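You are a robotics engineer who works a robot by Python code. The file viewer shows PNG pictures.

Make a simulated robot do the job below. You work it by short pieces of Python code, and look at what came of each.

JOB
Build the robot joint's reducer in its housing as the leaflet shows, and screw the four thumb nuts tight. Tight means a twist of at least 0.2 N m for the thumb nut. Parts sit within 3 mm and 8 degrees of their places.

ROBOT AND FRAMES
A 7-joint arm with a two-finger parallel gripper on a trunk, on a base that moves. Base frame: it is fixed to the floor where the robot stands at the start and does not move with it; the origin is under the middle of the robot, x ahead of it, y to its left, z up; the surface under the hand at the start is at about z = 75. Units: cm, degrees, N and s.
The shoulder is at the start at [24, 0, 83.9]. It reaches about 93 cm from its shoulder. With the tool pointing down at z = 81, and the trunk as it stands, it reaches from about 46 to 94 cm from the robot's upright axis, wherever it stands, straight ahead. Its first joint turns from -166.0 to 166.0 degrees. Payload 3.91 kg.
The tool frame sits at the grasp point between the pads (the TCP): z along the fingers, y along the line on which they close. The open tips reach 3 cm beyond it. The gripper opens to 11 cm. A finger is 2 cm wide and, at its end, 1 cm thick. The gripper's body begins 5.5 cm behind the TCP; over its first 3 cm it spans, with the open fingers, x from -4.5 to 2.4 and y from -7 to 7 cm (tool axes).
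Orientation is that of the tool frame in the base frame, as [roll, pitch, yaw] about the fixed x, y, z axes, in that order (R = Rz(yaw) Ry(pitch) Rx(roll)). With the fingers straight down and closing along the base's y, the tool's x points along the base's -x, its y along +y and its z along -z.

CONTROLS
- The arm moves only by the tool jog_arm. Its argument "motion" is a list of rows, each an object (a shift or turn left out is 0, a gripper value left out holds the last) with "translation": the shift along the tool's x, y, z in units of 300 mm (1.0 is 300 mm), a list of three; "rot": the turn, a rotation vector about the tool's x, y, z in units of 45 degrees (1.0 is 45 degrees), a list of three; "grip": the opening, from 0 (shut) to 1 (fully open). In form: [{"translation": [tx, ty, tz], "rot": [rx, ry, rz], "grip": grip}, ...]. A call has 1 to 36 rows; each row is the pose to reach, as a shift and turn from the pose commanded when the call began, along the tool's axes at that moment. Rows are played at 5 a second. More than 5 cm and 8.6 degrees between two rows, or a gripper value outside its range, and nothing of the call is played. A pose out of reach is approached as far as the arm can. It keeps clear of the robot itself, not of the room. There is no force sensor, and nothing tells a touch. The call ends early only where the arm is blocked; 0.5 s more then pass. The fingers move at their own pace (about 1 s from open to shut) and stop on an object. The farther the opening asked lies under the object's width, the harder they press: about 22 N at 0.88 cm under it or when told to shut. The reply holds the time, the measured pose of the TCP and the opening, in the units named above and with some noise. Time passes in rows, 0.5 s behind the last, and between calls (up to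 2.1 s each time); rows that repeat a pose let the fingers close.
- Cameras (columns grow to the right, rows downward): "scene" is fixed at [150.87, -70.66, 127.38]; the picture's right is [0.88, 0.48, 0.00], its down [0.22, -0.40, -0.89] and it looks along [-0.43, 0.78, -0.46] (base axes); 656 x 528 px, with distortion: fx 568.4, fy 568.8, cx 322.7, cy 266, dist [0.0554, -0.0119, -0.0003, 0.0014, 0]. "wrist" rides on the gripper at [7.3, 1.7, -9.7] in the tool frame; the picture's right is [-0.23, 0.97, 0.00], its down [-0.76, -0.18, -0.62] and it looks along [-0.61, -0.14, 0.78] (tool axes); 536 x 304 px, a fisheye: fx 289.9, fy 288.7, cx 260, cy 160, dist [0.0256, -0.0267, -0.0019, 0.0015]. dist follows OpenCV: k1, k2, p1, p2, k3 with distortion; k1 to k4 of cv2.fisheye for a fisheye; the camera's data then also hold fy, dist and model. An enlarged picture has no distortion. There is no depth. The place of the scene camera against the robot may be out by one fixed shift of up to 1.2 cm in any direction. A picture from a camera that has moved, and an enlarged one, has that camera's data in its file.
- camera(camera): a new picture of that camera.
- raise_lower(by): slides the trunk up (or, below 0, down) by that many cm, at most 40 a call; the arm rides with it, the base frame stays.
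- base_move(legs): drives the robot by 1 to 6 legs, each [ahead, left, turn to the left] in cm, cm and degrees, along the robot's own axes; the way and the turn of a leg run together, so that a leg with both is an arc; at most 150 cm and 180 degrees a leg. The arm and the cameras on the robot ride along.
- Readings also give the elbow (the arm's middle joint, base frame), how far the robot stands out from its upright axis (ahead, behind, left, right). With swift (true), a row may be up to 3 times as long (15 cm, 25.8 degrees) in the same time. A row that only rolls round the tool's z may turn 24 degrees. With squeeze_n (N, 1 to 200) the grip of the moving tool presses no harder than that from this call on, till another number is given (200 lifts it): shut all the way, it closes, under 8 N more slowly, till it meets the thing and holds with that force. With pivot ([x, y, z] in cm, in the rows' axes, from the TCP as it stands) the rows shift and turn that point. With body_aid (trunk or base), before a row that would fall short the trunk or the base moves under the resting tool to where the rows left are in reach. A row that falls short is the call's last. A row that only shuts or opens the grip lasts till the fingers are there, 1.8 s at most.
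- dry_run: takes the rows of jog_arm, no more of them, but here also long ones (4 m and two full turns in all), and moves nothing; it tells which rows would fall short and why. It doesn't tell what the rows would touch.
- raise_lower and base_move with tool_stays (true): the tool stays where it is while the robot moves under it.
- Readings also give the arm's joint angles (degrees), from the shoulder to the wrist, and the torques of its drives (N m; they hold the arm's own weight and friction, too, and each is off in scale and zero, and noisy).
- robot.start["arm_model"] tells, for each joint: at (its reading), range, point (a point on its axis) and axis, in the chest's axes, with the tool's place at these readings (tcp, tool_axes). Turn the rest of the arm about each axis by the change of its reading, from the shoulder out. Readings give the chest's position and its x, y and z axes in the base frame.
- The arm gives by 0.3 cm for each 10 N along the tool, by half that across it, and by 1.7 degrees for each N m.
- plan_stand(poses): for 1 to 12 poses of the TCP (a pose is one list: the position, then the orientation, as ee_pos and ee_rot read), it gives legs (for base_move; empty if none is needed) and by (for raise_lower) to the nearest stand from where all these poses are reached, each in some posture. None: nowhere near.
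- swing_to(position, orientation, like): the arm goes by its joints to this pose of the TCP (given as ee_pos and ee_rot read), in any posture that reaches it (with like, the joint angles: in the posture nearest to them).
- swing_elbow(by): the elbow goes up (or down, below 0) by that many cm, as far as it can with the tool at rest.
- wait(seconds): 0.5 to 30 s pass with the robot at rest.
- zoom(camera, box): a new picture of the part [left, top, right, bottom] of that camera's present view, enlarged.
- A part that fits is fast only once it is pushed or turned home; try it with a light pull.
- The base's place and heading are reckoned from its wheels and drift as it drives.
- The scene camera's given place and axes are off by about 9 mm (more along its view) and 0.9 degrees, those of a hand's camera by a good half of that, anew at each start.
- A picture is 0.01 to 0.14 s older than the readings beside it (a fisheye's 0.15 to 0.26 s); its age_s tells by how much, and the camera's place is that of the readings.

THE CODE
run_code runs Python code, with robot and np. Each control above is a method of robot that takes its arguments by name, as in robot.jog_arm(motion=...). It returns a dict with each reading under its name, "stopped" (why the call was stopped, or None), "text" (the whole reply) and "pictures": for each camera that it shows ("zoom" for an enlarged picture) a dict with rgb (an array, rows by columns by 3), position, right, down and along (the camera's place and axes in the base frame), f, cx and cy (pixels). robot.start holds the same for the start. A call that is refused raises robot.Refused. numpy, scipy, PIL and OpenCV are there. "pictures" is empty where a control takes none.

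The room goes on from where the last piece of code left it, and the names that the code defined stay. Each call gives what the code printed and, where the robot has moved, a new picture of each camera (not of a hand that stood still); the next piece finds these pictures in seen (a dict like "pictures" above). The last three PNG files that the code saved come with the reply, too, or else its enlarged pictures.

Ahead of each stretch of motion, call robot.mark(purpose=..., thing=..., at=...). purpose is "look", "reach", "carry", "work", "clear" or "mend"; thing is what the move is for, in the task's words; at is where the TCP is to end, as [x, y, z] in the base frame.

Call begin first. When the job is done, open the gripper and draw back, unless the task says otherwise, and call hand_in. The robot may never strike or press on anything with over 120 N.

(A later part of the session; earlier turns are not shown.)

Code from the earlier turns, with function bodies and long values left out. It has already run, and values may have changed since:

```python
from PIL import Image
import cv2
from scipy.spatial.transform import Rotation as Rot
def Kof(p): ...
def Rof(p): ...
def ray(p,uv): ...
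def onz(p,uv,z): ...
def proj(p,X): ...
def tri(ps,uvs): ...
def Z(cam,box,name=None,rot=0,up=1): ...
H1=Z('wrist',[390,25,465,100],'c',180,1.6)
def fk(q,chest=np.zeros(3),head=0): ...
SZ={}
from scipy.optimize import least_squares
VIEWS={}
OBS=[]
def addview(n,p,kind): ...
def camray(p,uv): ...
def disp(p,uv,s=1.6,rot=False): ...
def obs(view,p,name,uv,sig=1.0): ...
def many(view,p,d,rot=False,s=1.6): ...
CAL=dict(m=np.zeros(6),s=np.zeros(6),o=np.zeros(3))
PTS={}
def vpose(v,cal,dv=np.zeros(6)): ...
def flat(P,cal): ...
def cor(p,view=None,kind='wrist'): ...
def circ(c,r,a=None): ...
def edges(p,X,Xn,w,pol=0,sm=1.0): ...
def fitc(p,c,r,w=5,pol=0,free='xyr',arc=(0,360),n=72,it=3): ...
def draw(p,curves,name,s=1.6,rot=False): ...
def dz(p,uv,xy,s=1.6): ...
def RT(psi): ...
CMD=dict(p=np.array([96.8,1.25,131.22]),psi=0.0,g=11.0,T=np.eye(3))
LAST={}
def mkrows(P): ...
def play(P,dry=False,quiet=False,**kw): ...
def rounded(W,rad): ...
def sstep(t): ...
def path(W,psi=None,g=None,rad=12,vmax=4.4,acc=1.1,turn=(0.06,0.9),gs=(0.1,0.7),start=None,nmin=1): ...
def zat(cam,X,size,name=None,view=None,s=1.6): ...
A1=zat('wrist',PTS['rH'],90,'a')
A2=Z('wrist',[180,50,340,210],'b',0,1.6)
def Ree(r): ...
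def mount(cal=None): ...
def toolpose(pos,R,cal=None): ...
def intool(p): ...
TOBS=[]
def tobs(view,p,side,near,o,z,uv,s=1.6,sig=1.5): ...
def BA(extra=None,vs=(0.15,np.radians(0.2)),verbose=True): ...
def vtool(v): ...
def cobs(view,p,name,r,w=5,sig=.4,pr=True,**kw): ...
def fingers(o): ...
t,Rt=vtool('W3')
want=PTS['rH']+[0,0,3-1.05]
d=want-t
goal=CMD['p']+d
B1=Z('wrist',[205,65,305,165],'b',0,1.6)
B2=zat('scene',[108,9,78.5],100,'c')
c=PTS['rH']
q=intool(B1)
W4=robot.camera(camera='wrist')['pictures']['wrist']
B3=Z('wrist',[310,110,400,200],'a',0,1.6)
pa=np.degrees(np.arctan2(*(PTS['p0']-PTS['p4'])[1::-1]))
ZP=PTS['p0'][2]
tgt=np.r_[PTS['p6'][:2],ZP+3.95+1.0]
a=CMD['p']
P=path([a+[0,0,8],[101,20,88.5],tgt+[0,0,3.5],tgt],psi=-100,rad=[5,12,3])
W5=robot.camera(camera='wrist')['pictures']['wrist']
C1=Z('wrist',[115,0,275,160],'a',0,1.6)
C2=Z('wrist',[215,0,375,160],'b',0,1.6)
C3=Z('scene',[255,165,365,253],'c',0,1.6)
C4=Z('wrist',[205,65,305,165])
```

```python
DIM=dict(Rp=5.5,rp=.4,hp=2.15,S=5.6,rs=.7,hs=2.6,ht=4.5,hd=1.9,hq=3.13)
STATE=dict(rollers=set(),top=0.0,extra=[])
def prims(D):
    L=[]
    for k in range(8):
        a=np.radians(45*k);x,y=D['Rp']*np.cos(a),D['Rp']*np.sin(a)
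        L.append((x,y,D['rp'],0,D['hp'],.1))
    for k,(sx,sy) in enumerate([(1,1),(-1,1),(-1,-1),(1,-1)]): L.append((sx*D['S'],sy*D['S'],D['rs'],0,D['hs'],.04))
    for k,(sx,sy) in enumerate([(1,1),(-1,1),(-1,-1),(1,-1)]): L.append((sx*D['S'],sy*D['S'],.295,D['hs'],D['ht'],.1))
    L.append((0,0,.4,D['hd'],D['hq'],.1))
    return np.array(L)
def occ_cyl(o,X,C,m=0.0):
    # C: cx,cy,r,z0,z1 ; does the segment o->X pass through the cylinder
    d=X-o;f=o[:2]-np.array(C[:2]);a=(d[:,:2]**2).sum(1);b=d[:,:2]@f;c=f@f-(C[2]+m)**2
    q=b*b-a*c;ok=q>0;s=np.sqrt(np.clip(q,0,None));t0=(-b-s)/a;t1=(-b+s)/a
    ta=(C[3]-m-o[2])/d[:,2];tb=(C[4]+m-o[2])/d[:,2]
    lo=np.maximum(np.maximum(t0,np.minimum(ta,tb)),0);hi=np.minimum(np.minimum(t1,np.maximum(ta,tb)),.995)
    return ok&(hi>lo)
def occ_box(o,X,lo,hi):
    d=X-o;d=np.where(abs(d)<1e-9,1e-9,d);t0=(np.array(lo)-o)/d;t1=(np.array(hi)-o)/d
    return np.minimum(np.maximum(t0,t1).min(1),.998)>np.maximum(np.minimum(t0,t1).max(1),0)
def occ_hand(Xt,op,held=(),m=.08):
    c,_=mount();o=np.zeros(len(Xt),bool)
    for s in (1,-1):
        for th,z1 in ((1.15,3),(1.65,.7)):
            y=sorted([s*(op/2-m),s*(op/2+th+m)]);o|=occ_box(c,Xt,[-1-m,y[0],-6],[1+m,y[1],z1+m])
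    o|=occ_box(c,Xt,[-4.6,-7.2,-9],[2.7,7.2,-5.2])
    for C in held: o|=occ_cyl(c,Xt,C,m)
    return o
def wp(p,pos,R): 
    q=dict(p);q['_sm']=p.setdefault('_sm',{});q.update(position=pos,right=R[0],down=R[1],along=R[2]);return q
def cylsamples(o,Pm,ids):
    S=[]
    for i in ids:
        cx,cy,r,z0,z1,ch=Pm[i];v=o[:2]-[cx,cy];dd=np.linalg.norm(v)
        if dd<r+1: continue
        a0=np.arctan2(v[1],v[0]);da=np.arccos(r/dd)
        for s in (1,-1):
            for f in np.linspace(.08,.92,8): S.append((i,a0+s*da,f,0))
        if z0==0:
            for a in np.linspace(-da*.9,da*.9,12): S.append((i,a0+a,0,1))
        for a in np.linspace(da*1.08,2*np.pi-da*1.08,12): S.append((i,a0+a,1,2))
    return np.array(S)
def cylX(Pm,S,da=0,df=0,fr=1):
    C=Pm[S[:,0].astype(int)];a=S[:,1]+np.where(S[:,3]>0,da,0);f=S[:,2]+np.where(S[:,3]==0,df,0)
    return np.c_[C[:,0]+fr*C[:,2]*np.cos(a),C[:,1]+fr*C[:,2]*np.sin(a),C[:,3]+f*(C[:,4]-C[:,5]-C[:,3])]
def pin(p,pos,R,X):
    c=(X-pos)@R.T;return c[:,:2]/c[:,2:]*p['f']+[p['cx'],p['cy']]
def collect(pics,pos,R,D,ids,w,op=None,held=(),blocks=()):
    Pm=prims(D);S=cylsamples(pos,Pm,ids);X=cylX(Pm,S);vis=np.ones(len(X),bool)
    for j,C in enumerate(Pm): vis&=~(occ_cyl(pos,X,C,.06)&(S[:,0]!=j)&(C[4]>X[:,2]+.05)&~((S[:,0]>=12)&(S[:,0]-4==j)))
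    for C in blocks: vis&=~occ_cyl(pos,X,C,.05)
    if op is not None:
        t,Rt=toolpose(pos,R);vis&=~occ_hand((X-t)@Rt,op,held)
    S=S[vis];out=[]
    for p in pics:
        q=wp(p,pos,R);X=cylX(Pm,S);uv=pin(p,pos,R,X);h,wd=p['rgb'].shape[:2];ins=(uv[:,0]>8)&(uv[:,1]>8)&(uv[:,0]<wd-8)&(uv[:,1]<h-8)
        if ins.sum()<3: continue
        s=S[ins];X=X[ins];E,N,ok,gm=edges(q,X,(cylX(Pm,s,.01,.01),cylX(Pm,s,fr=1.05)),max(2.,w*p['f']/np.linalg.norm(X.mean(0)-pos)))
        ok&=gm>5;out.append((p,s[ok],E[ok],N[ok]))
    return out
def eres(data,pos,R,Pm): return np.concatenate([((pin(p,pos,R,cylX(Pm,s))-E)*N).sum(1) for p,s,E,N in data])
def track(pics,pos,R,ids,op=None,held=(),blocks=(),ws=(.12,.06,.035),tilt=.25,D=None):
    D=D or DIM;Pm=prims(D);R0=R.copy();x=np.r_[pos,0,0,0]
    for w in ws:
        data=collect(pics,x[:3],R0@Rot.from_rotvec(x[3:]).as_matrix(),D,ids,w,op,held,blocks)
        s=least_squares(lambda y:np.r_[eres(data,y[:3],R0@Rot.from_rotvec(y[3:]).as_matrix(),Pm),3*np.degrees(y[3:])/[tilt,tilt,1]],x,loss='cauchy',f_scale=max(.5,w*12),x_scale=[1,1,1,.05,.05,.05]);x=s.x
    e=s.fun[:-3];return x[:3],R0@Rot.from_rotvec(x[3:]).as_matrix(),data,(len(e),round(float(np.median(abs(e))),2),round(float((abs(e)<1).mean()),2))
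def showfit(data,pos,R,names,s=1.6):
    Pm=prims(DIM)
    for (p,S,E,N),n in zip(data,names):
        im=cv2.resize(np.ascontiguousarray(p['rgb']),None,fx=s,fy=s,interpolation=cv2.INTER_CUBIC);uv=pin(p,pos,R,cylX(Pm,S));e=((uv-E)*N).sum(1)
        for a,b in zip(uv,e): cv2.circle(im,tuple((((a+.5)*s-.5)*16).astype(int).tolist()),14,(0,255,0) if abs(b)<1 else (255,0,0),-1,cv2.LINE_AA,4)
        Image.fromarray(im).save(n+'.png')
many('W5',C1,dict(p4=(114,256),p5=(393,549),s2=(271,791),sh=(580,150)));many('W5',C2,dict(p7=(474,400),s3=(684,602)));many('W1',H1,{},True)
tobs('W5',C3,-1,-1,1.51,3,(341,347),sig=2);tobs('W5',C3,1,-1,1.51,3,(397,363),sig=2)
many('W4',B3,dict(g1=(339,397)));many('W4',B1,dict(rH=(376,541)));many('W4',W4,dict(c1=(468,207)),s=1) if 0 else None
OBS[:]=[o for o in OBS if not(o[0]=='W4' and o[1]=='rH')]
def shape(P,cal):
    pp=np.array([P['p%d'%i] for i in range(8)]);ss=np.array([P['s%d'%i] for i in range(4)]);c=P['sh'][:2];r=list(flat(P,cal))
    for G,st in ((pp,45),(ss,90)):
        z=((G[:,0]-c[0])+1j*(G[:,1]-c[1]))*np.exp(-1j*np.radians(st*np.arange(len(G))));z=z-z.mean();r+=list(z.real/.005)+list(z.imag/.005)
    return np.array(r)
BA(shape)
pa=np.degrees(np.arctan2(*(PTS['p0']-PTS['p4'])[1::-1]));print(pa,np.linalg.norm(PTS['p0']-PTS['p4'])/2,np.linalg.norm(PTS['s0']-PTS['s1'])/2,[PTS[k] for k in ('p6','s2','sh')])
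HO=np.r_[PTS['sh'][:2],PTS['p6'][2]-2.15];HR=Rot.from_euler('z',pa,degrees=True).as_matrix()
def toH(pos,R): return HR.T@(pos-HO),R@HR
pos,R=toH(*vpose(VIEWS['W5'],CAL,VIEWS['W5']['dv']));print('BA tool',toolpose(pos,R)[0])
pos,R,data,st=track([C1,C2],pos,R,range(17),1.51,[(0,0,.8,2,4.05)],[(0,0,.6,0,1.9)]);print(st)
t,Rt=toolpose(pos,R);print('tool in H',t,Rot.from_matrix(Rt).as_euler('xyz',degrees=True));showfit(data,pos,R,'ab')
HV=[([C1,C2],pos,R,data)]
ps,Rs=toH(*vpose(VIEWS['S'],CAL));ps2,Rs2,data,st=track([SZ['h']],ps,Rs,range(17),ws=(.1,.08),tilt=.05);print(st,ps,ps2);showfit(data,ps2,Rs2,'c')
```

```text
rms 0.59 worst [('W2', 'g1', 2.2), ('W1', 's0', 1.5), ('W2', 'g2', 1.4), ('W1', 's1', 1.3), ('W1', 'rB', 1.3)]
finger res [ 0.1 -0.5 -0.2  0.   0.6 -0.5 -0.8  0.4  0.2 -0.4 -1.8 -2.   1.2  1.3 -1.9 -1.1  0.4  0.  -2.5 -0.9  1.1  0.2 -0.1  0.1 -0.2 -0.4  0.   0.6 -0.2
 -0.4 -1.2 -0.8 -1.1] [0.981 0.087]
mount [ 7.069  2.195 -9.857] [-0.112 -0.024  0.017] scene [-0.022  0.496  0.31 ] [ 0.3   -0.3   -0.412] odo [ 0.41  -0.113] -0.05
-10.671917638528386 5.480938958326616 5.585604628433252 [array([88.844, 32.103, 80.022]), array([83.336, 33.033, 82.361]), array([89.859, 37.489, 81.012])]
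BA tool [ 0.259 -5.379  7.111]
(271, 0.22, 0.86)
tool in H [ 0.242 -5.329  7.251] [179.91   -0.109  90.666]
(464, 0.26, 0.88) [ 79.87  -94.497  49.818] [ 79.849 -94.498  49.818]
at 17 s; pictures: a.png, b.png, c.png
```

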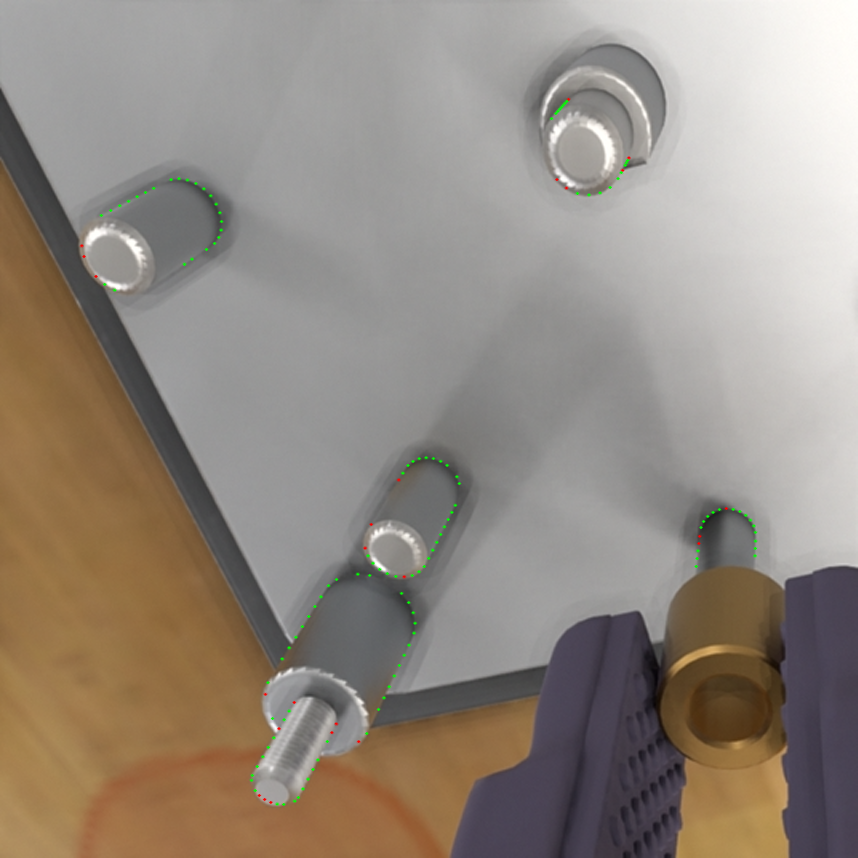

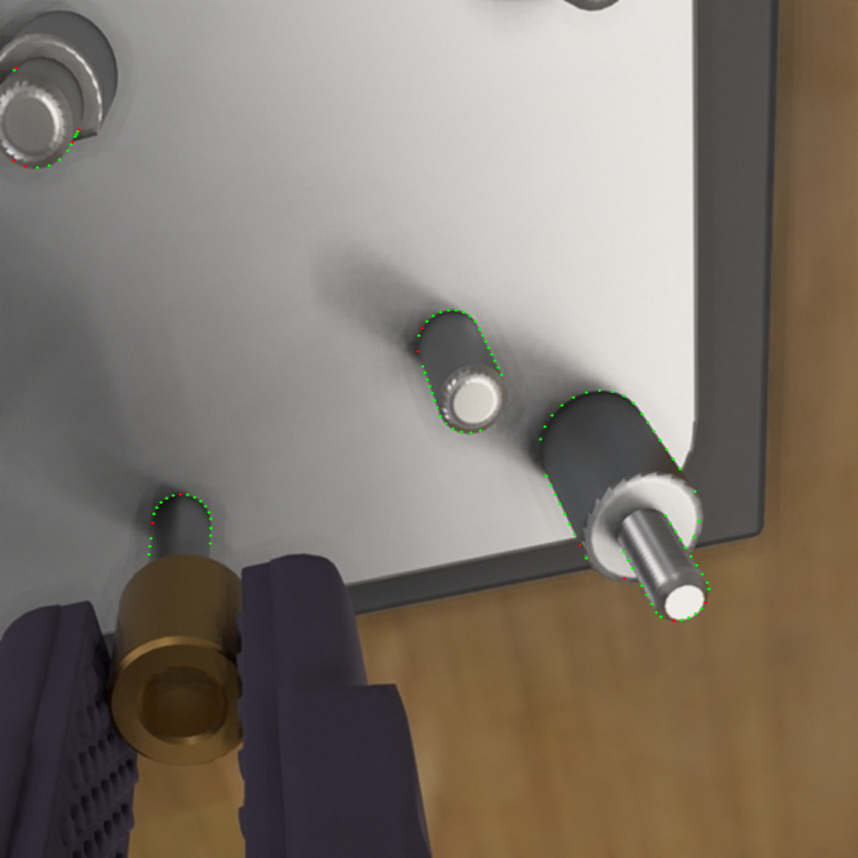

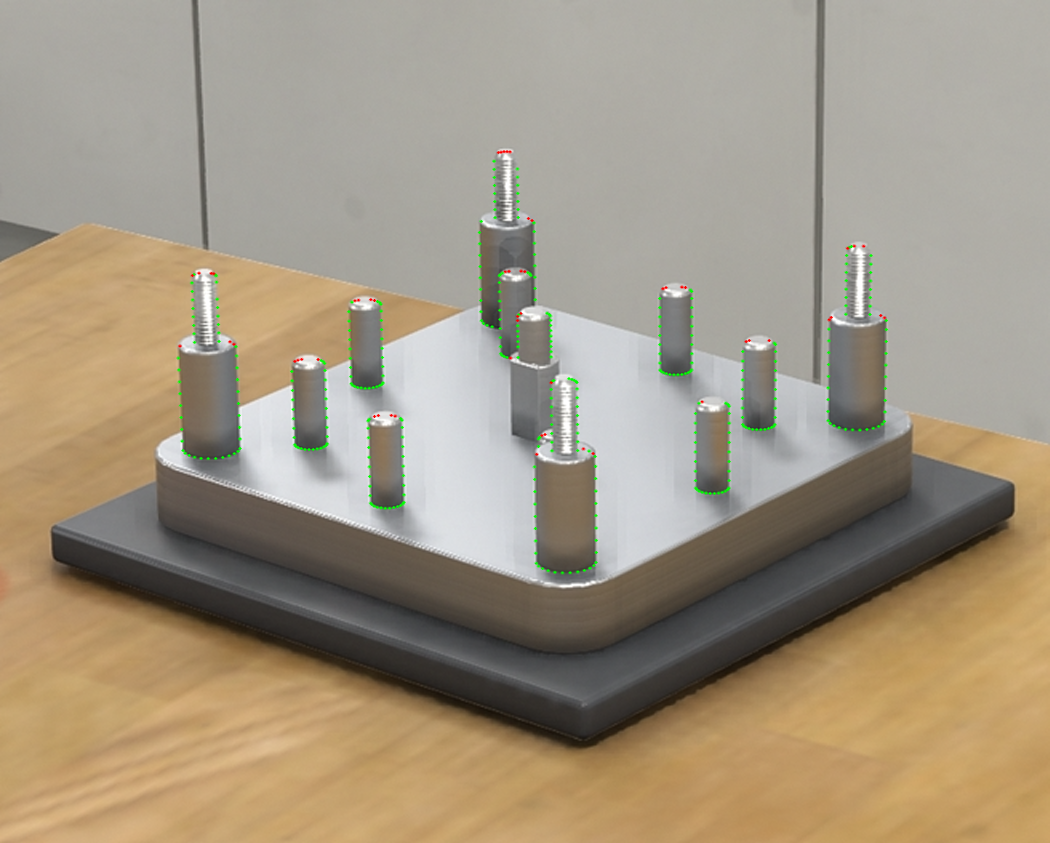

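```python
SH=(ps2,Rs2)
# a part = list of features in its own frame (z up, origin at the middle of its underside)
# ('c',r,z,mode,pol,cx,cy): circle, mode all/near/far ; ('s',r,z0,z1): silhouette sides ; ('p',pts,pol): closed outline
def psamples(F,o):
    X=[];T=[];O=[];PL=[]
    for f in F:
        if f[0]=='c':
            r,z,mode,pol=f[1:5];c=np.array(list(f[5:7]) if len(f)>5 else [0,0.]);v=o[:2]-c;a0=np.arctan2(v[1],v[0]);da=np.arccos(min(1,r/np.linalg.norm(v)))
            n=int(np.clip(r*40,24,72))
            a={'all':np.linspace(0,2*np.pi,n,endpoint=False),'near':a0+np.linspace(-da,da,n//2)*.92,'far':a0+np.pi+np.linspace(-1,1,n//2)*(np.pi-da)*.92}[mode];cc=np.r_[c,z]
            X+=[circ(cc,r,a)];T+=[circ(cc,r,a+.01)];O+=[circ(cc,r*1.03,a)];PL+=[pol]*len(a)
        elif f[0]=='s':
            r,z0,z1=f[1:4];c=np.array(list(f[4:6]) if len(f)>4 else [0,0.]);v=o[:2]-c;a0=np.arctan2(v[1],v[0]);da=np.arccos(min(1,r/np.linalg.norm(v)));z=z0+(z1-z0)*np.linspace(.05,.95,12)
            for s in (1,-1):
                u=np.array([np.cos(a0+s*da),np.sin(a0+s*da)]);x=np.c_[np.tile(c+r*u,(12,1)),z];X+=[x];T+=[x+[0,0,.02]];O+=[x+np.r_[u,0]*.02];PL+=[0]*12
        elif f[0] in 'pl':
            P=np.array(f[1],float);t=(np.roll(P,-1,0)-np.roll(P,1,0)) if f[0]=='p' else np.gradient(P,axis=0);t/=np.linalg.norm(t,axis=1)[:,None]
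            X+=[P];T+=[P+.01*t];O+=[P+.02*np.c_[t[:,1],-t[:,0],0*t[:,0]]];PL+=[f[2]]*len(P)
    return np.vstack(X),np.vstack(T),np.vstack(O),PL
def pR(x): return Rot.from_euler('z',x[5],degrees=True).as_matrix() if x[3]==0 and x[4]==0 else Rot.from_rotvec([x[3],x[4],0],degrees=True).as_matrix()@Rot.from_euler('z',x[5],degrees=True).as_matrix()
def pfit(cams,x0,sig,ws=(.12,.06,.035),show=None,occ=None,gmin=5):
    # cams: list of (picture,pos,R,features,weight); x0: x,y,z,tiltx,tilty,yaw ; sig: priors (0 = fixed)
    x=np.array(x0,float);sig=np.array(sig,float);idx=np.where(sig>0)[0]
    for w in ws:
        Rp=pR(x);data=[]
        for p,pos,R,F,wt in cams:
            X,T,O,PL=psamples(F,Rp.T@(pos-x[:3]));W=lambda Y:Y@Rp.T+x[:3]
            uv=pin(p,pos,R,W(X));h,wd=p['rgb'].shape[:2];vis=(uv[:,0]>6)&(uv[:,1]>6)&(uv[:,0]<wd-6)&(uv[:,1]<h-6)
            if occ: vis&=~occ(pos,W(X))
            E=np.zeros((len(X),2));N=E.copy();ok=np.zeros(len(X),bool);q=wp(p,pos,R)
            for pol in set(PL):
                m=vis&np.array([a==pol for a in PL])
                if m.any():
                    e,n,o,gm=edges(q,W(X[m]),(W(T[m]),W(O[m])),max(1.5,w*p['f']/((x[:3]-pos)@R[2])),pol);E[m]=e;N[m]=n;ok[m]=o&(gm>gmin)
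            data.append((p,pos,R,X[ok],E[ok],N[ok],wt))
        def res(z):
            Rp=pR(z);return [((pin(p,pos,R,X@Rp.T+z[:3])-E)*N).sum(1)*wt for p,pos,R,X,E,N,wt in data]
        def f(y):
            z=x.copy();z[idx]=y;return np.r_[np.concatenate(res(z)),((z-x0)[idx]/sig[idx])]
        s=least_squares(f,x[idx],loss='cauchy',f_scale=max(.5,w*12));x[idx]=s.x
    rs=res(x);st=[(len(e),round(float(np.median(abs(e))),2),round(float((abs(e)<1).mean()),2)) if len(e) else None for e in rs]
    if show:
        for (p,pos,R,X,E,N,wt),e,n in zip(data,rs,show):
            if n=='-': continue
            im=cv2.resize(np.ascontiguousarray(p['rgb']),None,fx=1.6,fy=1.6,interpolation=cv2.INTER_CUBIC)
            for a,b in zip(pin(p,pos,R,X@pR(x).T+x[:3]),e): cv2.circle(im,tuple((((a+.5)*1.6-.5)*16).astype(int).tolist()),14,(0,255,0) if abs(b)<1 else (255,0,0),-1,cv2.LINE_AA,4)
            Image.fromarray(im).save(n+'.png')
    return x,st
def handocc(t,Rt,op,m=.05):
    def f(o,X):
        ot=(o-t)@Rt;Xt=(X-t)@Rt;oc=np.zeros(len(X),bool)
        for s in (1,-1):
            for th,z1 in ((1.15,3),(1.65,.7)):
                y=sorted([s*(op/2-.01),s*(op/2+th+m)]);oc|=occ_box(ot,Xt,[-1-m,y[0],-6],[1+m,y[1],z1+m])
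        return oc|occ_box(ot,Xt,[-4.6,-7.2,-9],[2.7,7.2,-5.3])
    return f
ROLW=[('c',.49,2,'all',0),('c',.742,2,'all',0),('c',.8,.05,'near',0),('c',.8,1.95,'far',0),('s',.8,.1,1.9)]
ROLS=[('c',.8,.05,'near',0),('s',.8,.1,1.9)]
C5=zat('scene',HO+HR@[0,-5.5,3],60)
x0=np.r_[t+Rt@[0,0,4.05],0,0,0];oc=handocc(t,Rt,1.51)
xw,st=pfit([(C4,pos,R,ROLW,1)],x0,[.3,.3,.3,.3,.5,0],occ=oc,show='a');print('wrist',xw,st,'in tool',(xw[:3]-t)@Rt)
xj,st=pfit([(C4,pos,R,ROLW,1),(C5,*SH,ROLS,1.5)],x0,[.3,.3,.3,.3,.5,0],occ=oc,show='bc');print('joint',xj,st,'in tool',(xj[:3]-t)@Rt)
xs,st=pfit([(C5,*SH,ROLS,1)],xw,[.3,.3,.3,0,0,0],occ=oc);print('scene',xs,st)
```

```text
wrist [ 0.22  -5.255  3.269  0.482  0.228  0.   ] [(65, 0.1, 0.86)] in tool [ 0.066 -0.027  3.982]
joint [ 0.251 -5.187  3.416  0.22   0.17   0.   ] [(70, 0.45, 0.71), (12, 0.36, 0.83)] in tool [0.135 0.005 3.835]
scene [ 0.293 -5.22   3.199  0.482  0.228  0.   ] [(18, 0.34, 0.94)]
at 17 s; pictures: a.png, b.png, c.png
```

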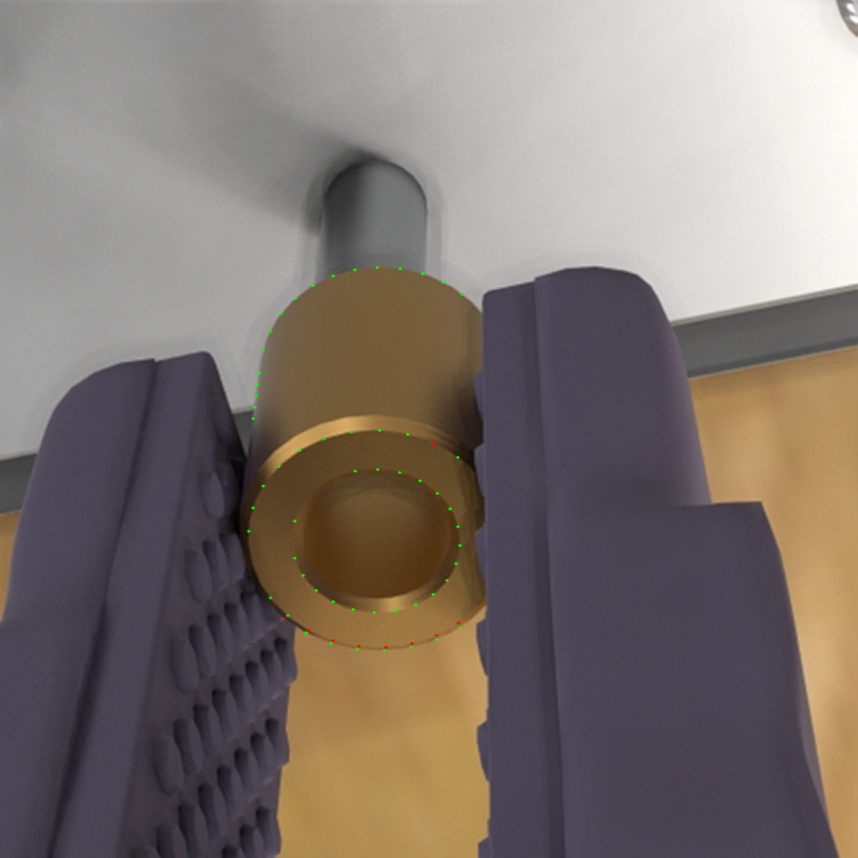

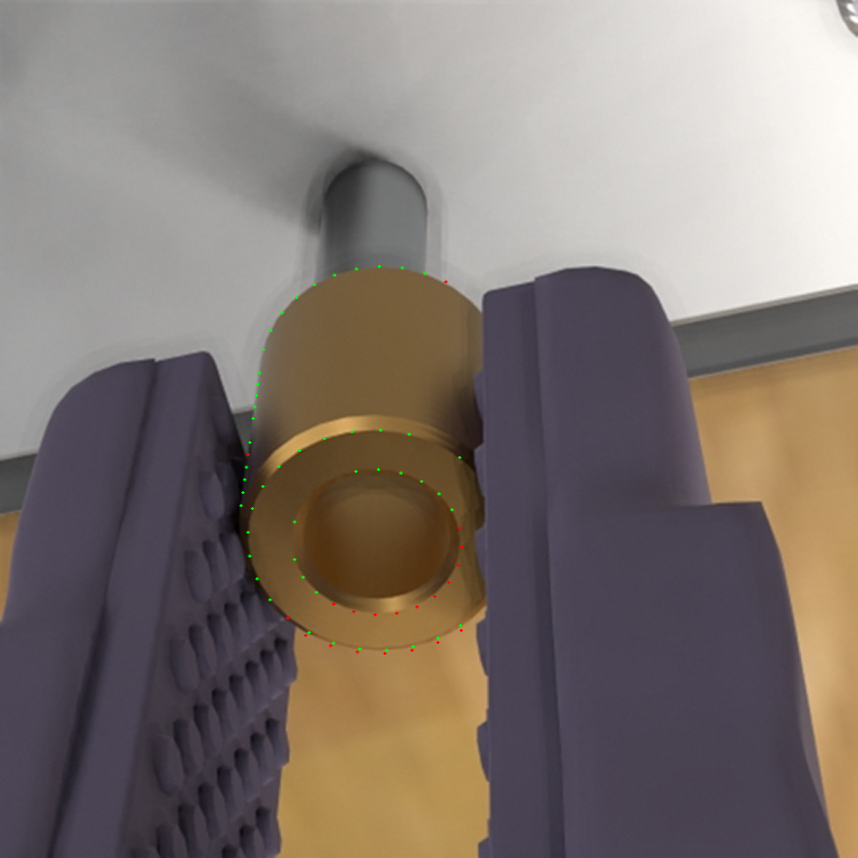

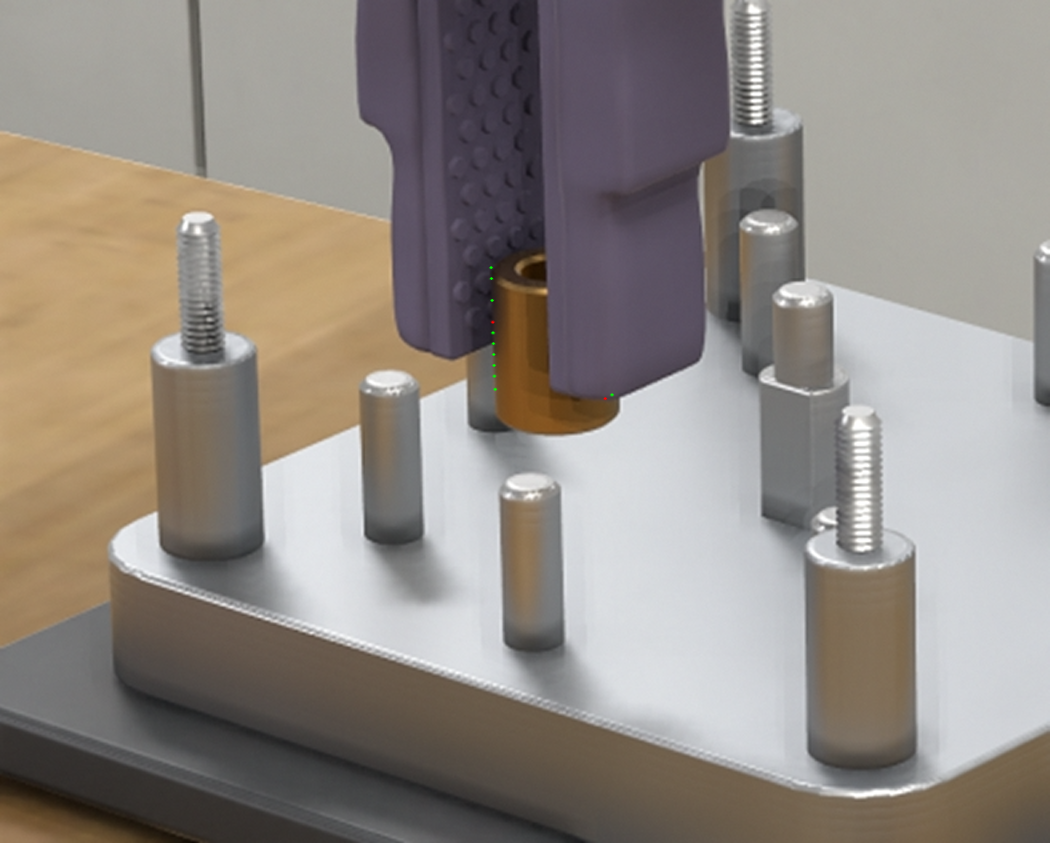

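```python
Pm=prims(DIM)
for n,p,(a,b) in [('C5',C5,SH),('C3',C3,SH),('h',SZ['h'],SH),('C4',C4,(pos,R)),('C1',C1,(pos,R)),('C2',C2,(pos,R))]:
    data=collect([p],a,b,DIM,range(17),.1,1.51 if n in('C4','C1','C2') else None,[(0,0,.8,2,4.05)]);_,S,E,N=data[0];e=eres(data,a,b,Pm)
    s=least_squares(lambda y:e+N@y[:2]+y[2],[0,0,0],loss='cauchy',f_scale=.5);print(n,p['f'],p['cx'],p['cy'],p['rgb'].shape,p['age_s'],'shift px',s.x,len(e),np.median(abs(s.fun)))
for p in (C1,C2,C4):
    xw,st=pfit([(p,pos,R,ROLW,1)],x0,[.3,.3,.3,0,0,0],occ=oc);print('wrist',xw,st,'in tool',(xw[:3]-t)@Rt)
for p in (C3,C5):
    xs,st=pfit([(p,*SH,ROLS,1)],[.29,-5.22,3.2,0,0,0],[.3,.3,.3,0,0,0],occ=handocc(t+[.05,.05,0],Rt,1.51,0),show='c');print('scene',xs,st)
D1=Z('scene',[255,165,365,253]);D2=Z('wrist',[205,65,305,165])
print(np.abs(D1['rgb'].astype(float)-C3['rgb']).mean(),np.abs(D2['rgb'].astype(float)-C4['rgb']).mean())
g=lambda p:cv2.cvtColor(p['rgb'],cv2.COLOR_RGB2GRAY).astype(np.float32)
print(cv2.phaseCorrelate(g(D1),g(C3)),cv2.phaseCorrelate(g(D2),g(C4)),cv2.phaseCorrelate(g(SZ['h'])[250:],g(C3)[250:]))
```

```text
C5 6215.5 630.3 929.2 (527, 656, 3) 0.047 shift px [ 0.467  1.513 -0.16 ] 321 0.4591815550982805
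C3 3389.8 403.8 602.6 (527, 656, 3) 0.047 shift px [ 0.01   0.42  -0.164] 467 0.2056261993798097
h 3389.8 403.8 602.6 (527, 656, 3) 0.026 shift px [ 0.024  0.312 -0.13 ] 485 0.19426321730402066
C4 1481.1 295.2 510.0 (536, 536, 3) 0.252 shift px [ 0.13  -0.238 -0.284] 20 0.13776863127144204
C1 787.2 486.9 535.8 (536, 536, 3) 0.252 shift px [-0.008 -0.036  0.02 ] 173 0.4792700075149777
C2 819.5 147.1 535.8 (536, 536, 3) 0.252 shift px [-0.012 -0.13  -0.119] 126 0.2136060479630098
wrist [ 0.236 -5.237  3.329  0.     0.     0.   ] [(66, 0.31, 0.94)] in tool [ 0.084 -0.011  3.922]
wrist [ 0.232 -5.242  3.316  0.     0.     0.   ] [(62, 0.24, 0.92)] in tool [ 0.079 -0.015  3.935]
wrist [ 0.234 -5.238  3.317  0.     0.     0.   ] [(71, 0.39, 0.77)] in tool [ 0.083 -0.013  3.935]
scene [ 0.284 -5.229  3.087  0.     0.     0.   ] [(25, 0.18, 1.0)]
scene [ 0.291 -5.219  3.064  0.     0.     0.   ] [(27, 0.3, 0.93)]
0.8140407815368477 4.068047124452365
((0.5003797475363285, 0.00043658209762043043), 0.9778233883495357) ((-0.005638847581565187, -0.009791521650413415), 0.9481384880160107) ((0.49907955074183974, -0.01438987559268412), 0.9587914833414212)
at 17 s; pictures: c.png
```

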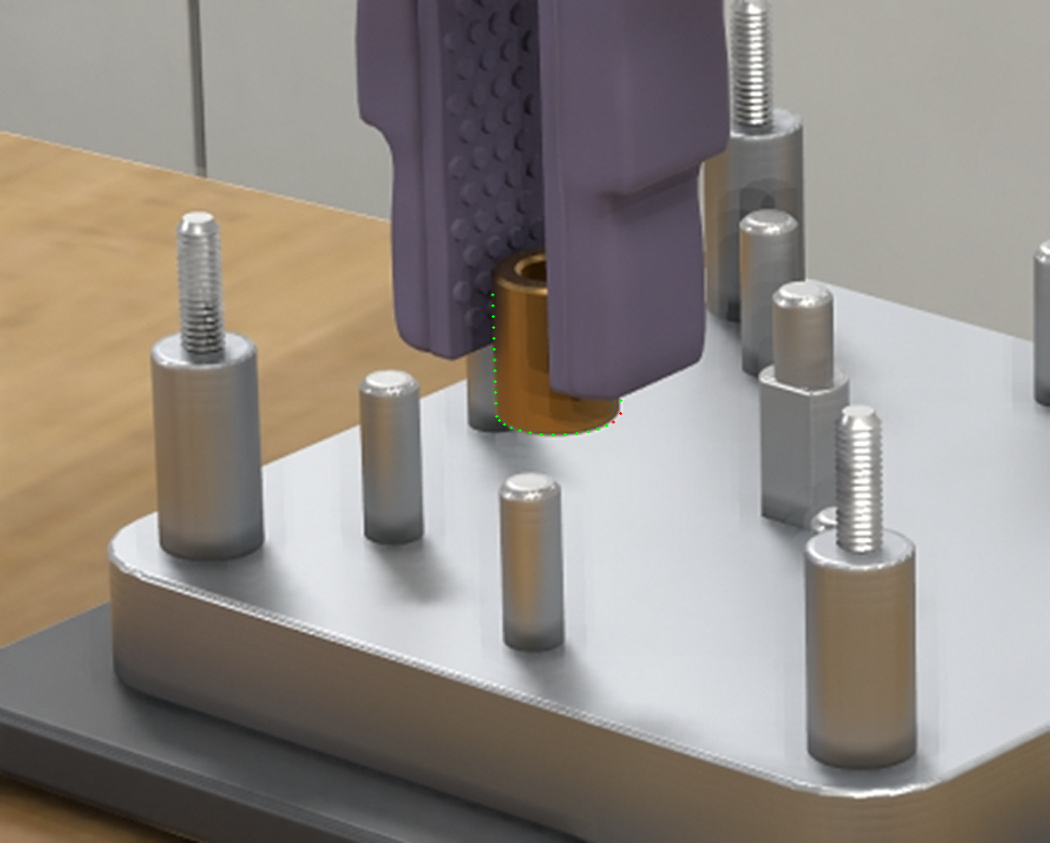

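```python
r=robot.wait(seconds=0.5);LAST.update(r);print(r['time_s'],r['ee_pos'],r['ee_rot'])
W6=robot.camera(camera='wrist')['pictures']['wrist']
E1=Z('wrist',[115,0,275,160]);E2=Z('wrist',[215,0,375,160]);E4=Z('wrist',[205,65,305,165]);E5=zat('scene',HO+HR@[0,-5.5,3],60);E3=Z('scene',[255,165,365,253])
pos,R,data,st=track([E1,E2],pos,R,range(17),1.51,[(0,0,.8,2,4.05)],[(0,0,.6,0,1.9)],ws=(.25,.12,.06,.035));print(st)
t,Rt=toolpose(pos,R);print('tool in H',t,Rot.from_matrix(Rt).as_euler('xyz',degrees=True))
x0=np.r_[t+Rt@[0,0,4.05],0,0,0];oc=handocc(t,Rt,1.51,0)
xw,st=pfit([(E4,pos,R,ROLW,1)],x0,[.3,.3,.3,.3,.5,0],occ=oc,show='a');print('wrist',xw,st,'in tool',(xw[:3]-t)@Rt)
xj,st=pfit([(E4,pos,R,ROLW,1),(E3,*SH,ROLS,3)],x0,[.3,.3,.3,.3,.5,0],occ=oc,show='bc');print('joint',xj,st,'in tool',(xj[:3]-t)@Rt)
xs,st=pfit([(E3,*SH,ROLS,1)],xw,[.3,.3,.3,0,0,0],occ=oc);print('scene',xs,st)
```

```text
17.9 [89.2, 32.08, 84.93] [-179.9, -0.2, 80.0]
(255, 0.24, 0.89)
tool in H [ 0.296 -5.378  7.037] [179.885  -0.141  90.729]
wrist [ 0.276 -5.303  3.055  0.516  0.204  0.   ] [(63, 0.1, 0.87)] in tool [ 0.065 -0.027  3.982]
joint [ 0.289 -5.276  3.108  0.448  0.119  0.   ] [(71, 0.31, 0.87), (25, 1.38, 0.36)] in tool [ 0.093 -0.013  3.929]
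scene [ 0.283 -5.241  3.101  0.516  0.204  0.   ] [(25, 0.22, 1.0)]
at 18 s; pictures: scene, wrist, a.png, b.png, c.png
```

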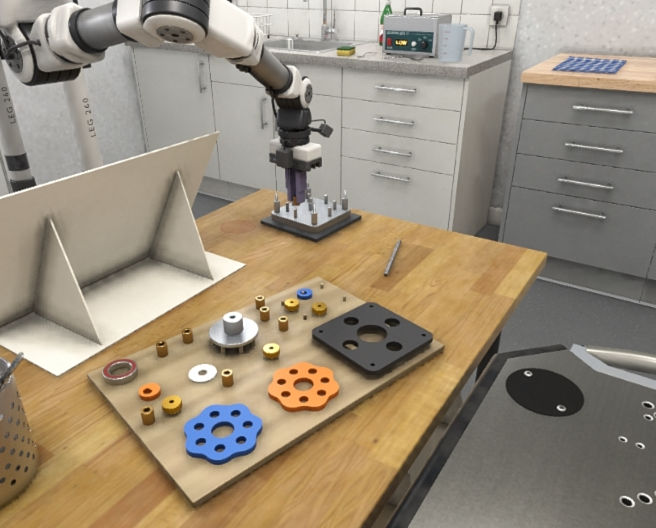

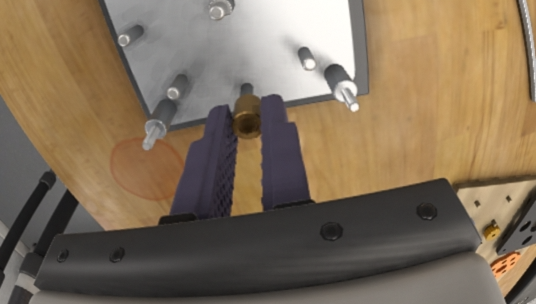

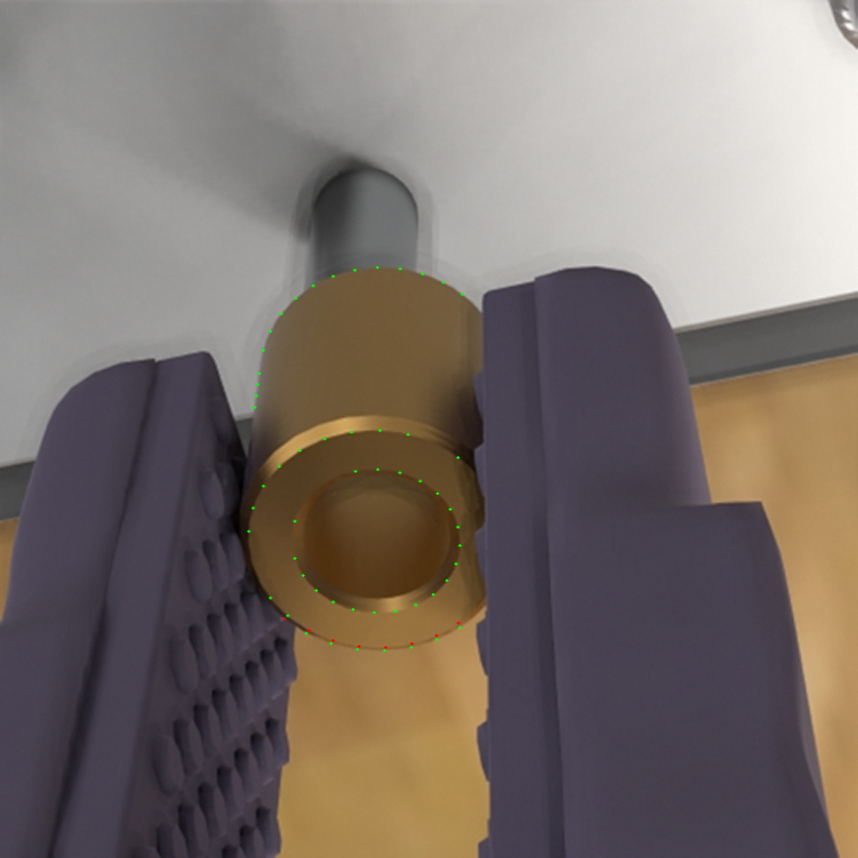

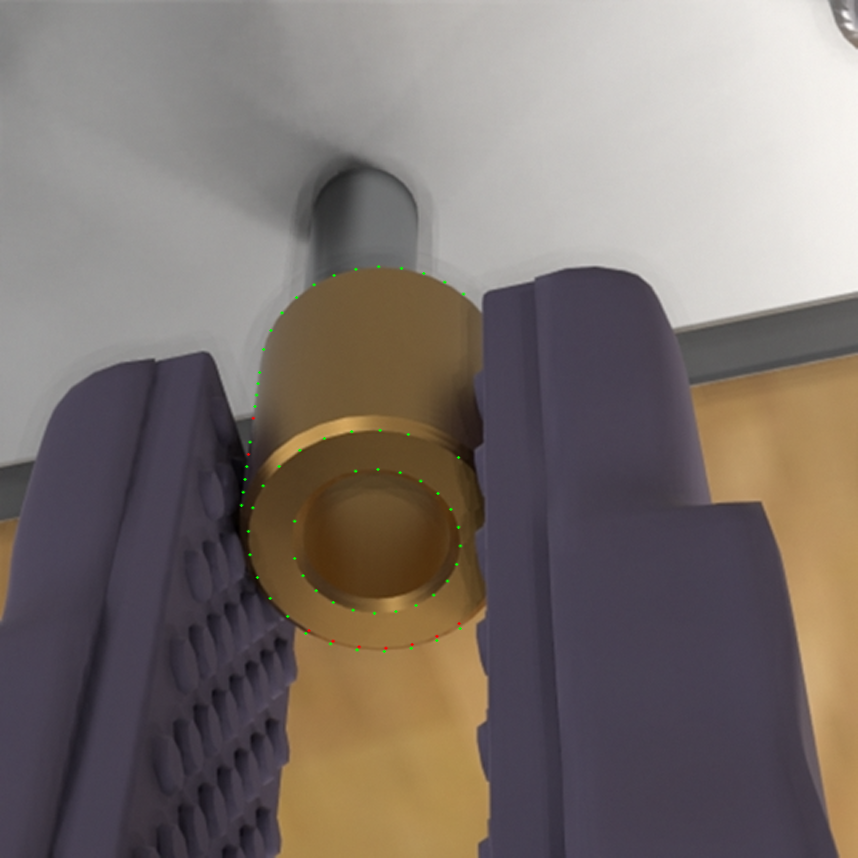

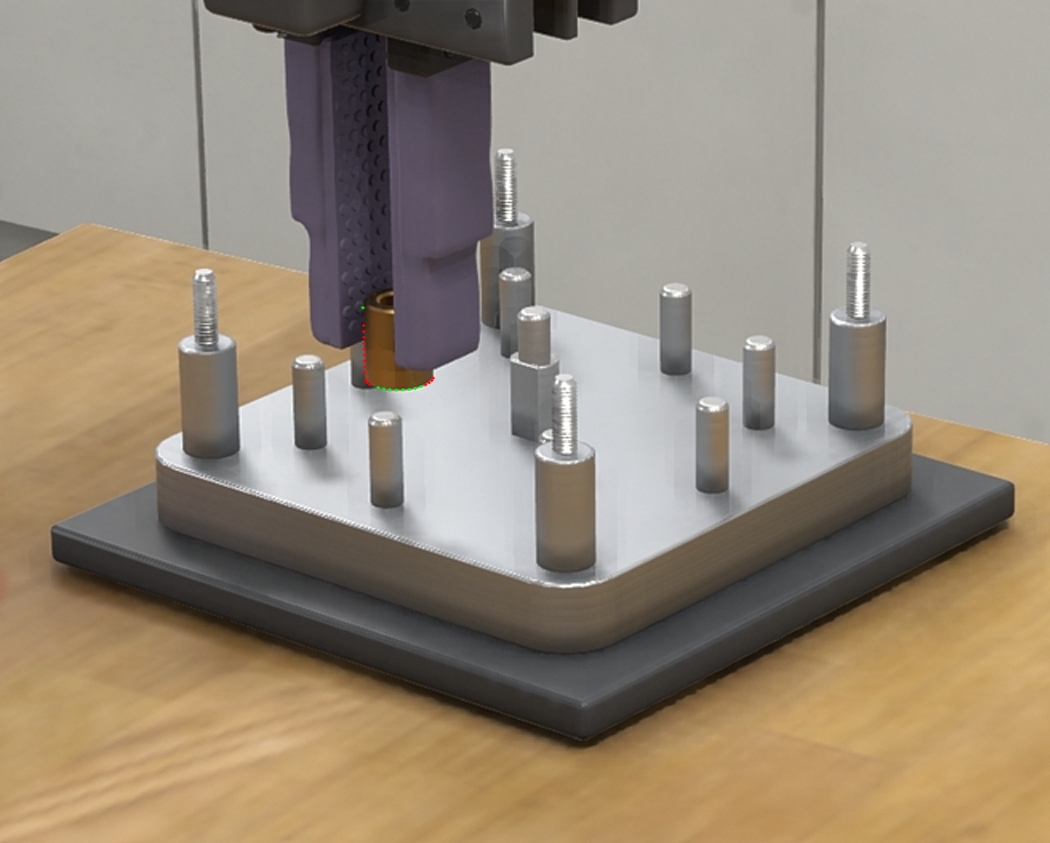

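```python
HV=[([C1,C2],)+HV[0][1:3],([E1,E2],pos,R)]
off=np.array([0.285,-5.27,3.09])-[0,-5.5,0]
def hold(P,n=2): return P+[P[-1]]*n
a=CMD['p'].copy();b=a-HR@[off[0],off[1],0.35];c=a-HR@[off[0],off[1],off[2]-.04]
P=[(a+(b-a)*[.7,.7,.4],CMD['psi'],1.0),(b,CMD['psi'],1.0)]+path([c],acc=.45,vmax=.7,start=(b,CMD['psi'],1.0))
robot.mark(purpose='carry',thing='roller 1',at=c.tolist())
r=play(hold(P,1))
F1=Z('wrist',[100,0,260,160]);F2=Z('wrist',[230,0,390,160]);F4=Z('wrist',[205,65,305,165]);F3=Z('scene',[255,165,365,253],'c',0,1.6)
c_,Rm=mount();pos0=pos+HR.T@(c-a)
pos,R,data,st=track([F1,F2],pos0,R,range(17),1.51,[(0,0,.8,2,4.05)],[(0,0,.6,0,1.9)],ws=(.25,.12,.06,.035));print(st);showfit(data,pos,R,'ab')
t,Rt=toolpose(pos,R);print('tool in H',t,Rot.from_matrix(Rt).as_euler('xyz',degrees=True),'expected',toolpose(pos0,HV[-1][2])[0])
x0=np.r_[t+Rt@[0,0,4.0],0,0,0];oc=handocc(t,Rt,1.51,0)
xw,st=pfit([(F4,pos,R,ROLW,1)],x0,[.3,.3,.3,.3,.5,0],occ=oc);print('wrist',xw,st,'in tool',(xw[:3]-t)@Rt)
HV.append(([F1,F2],pos,R))
```

```text
t 20.0 rows 9 stopped None cmd [88.63  31.893 81.942] -100.0 ee [88.81, 31.97, 82.06] [179.7, 0.1, 80.0] open 1.51
   q [7.9, 104.2, -119.0, 111.1, -86.2, 58.4, 18.5] elbow [89.69, 0.71, 121.38] tq [0.97, 14.74, 8.08, -0.16, 0.19, -0.32, -0.04] chest [44.29, 2.89, 114.11]
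(193, 0.29, 0.88)
tool in H [-0.042 -5.555  4.047] [179.45    0.427  90.714] expected [ 0.011 -5.608  3.987]
wrist [-0.035 -5.522  0.052  0.133 -0.186  0.   ] [(56, 0.18, 0.77)] in tool [ 0.063 -0.031  3.995]
at 20 s; pictures: scene, wrist, c.png, a.png, b.png
```

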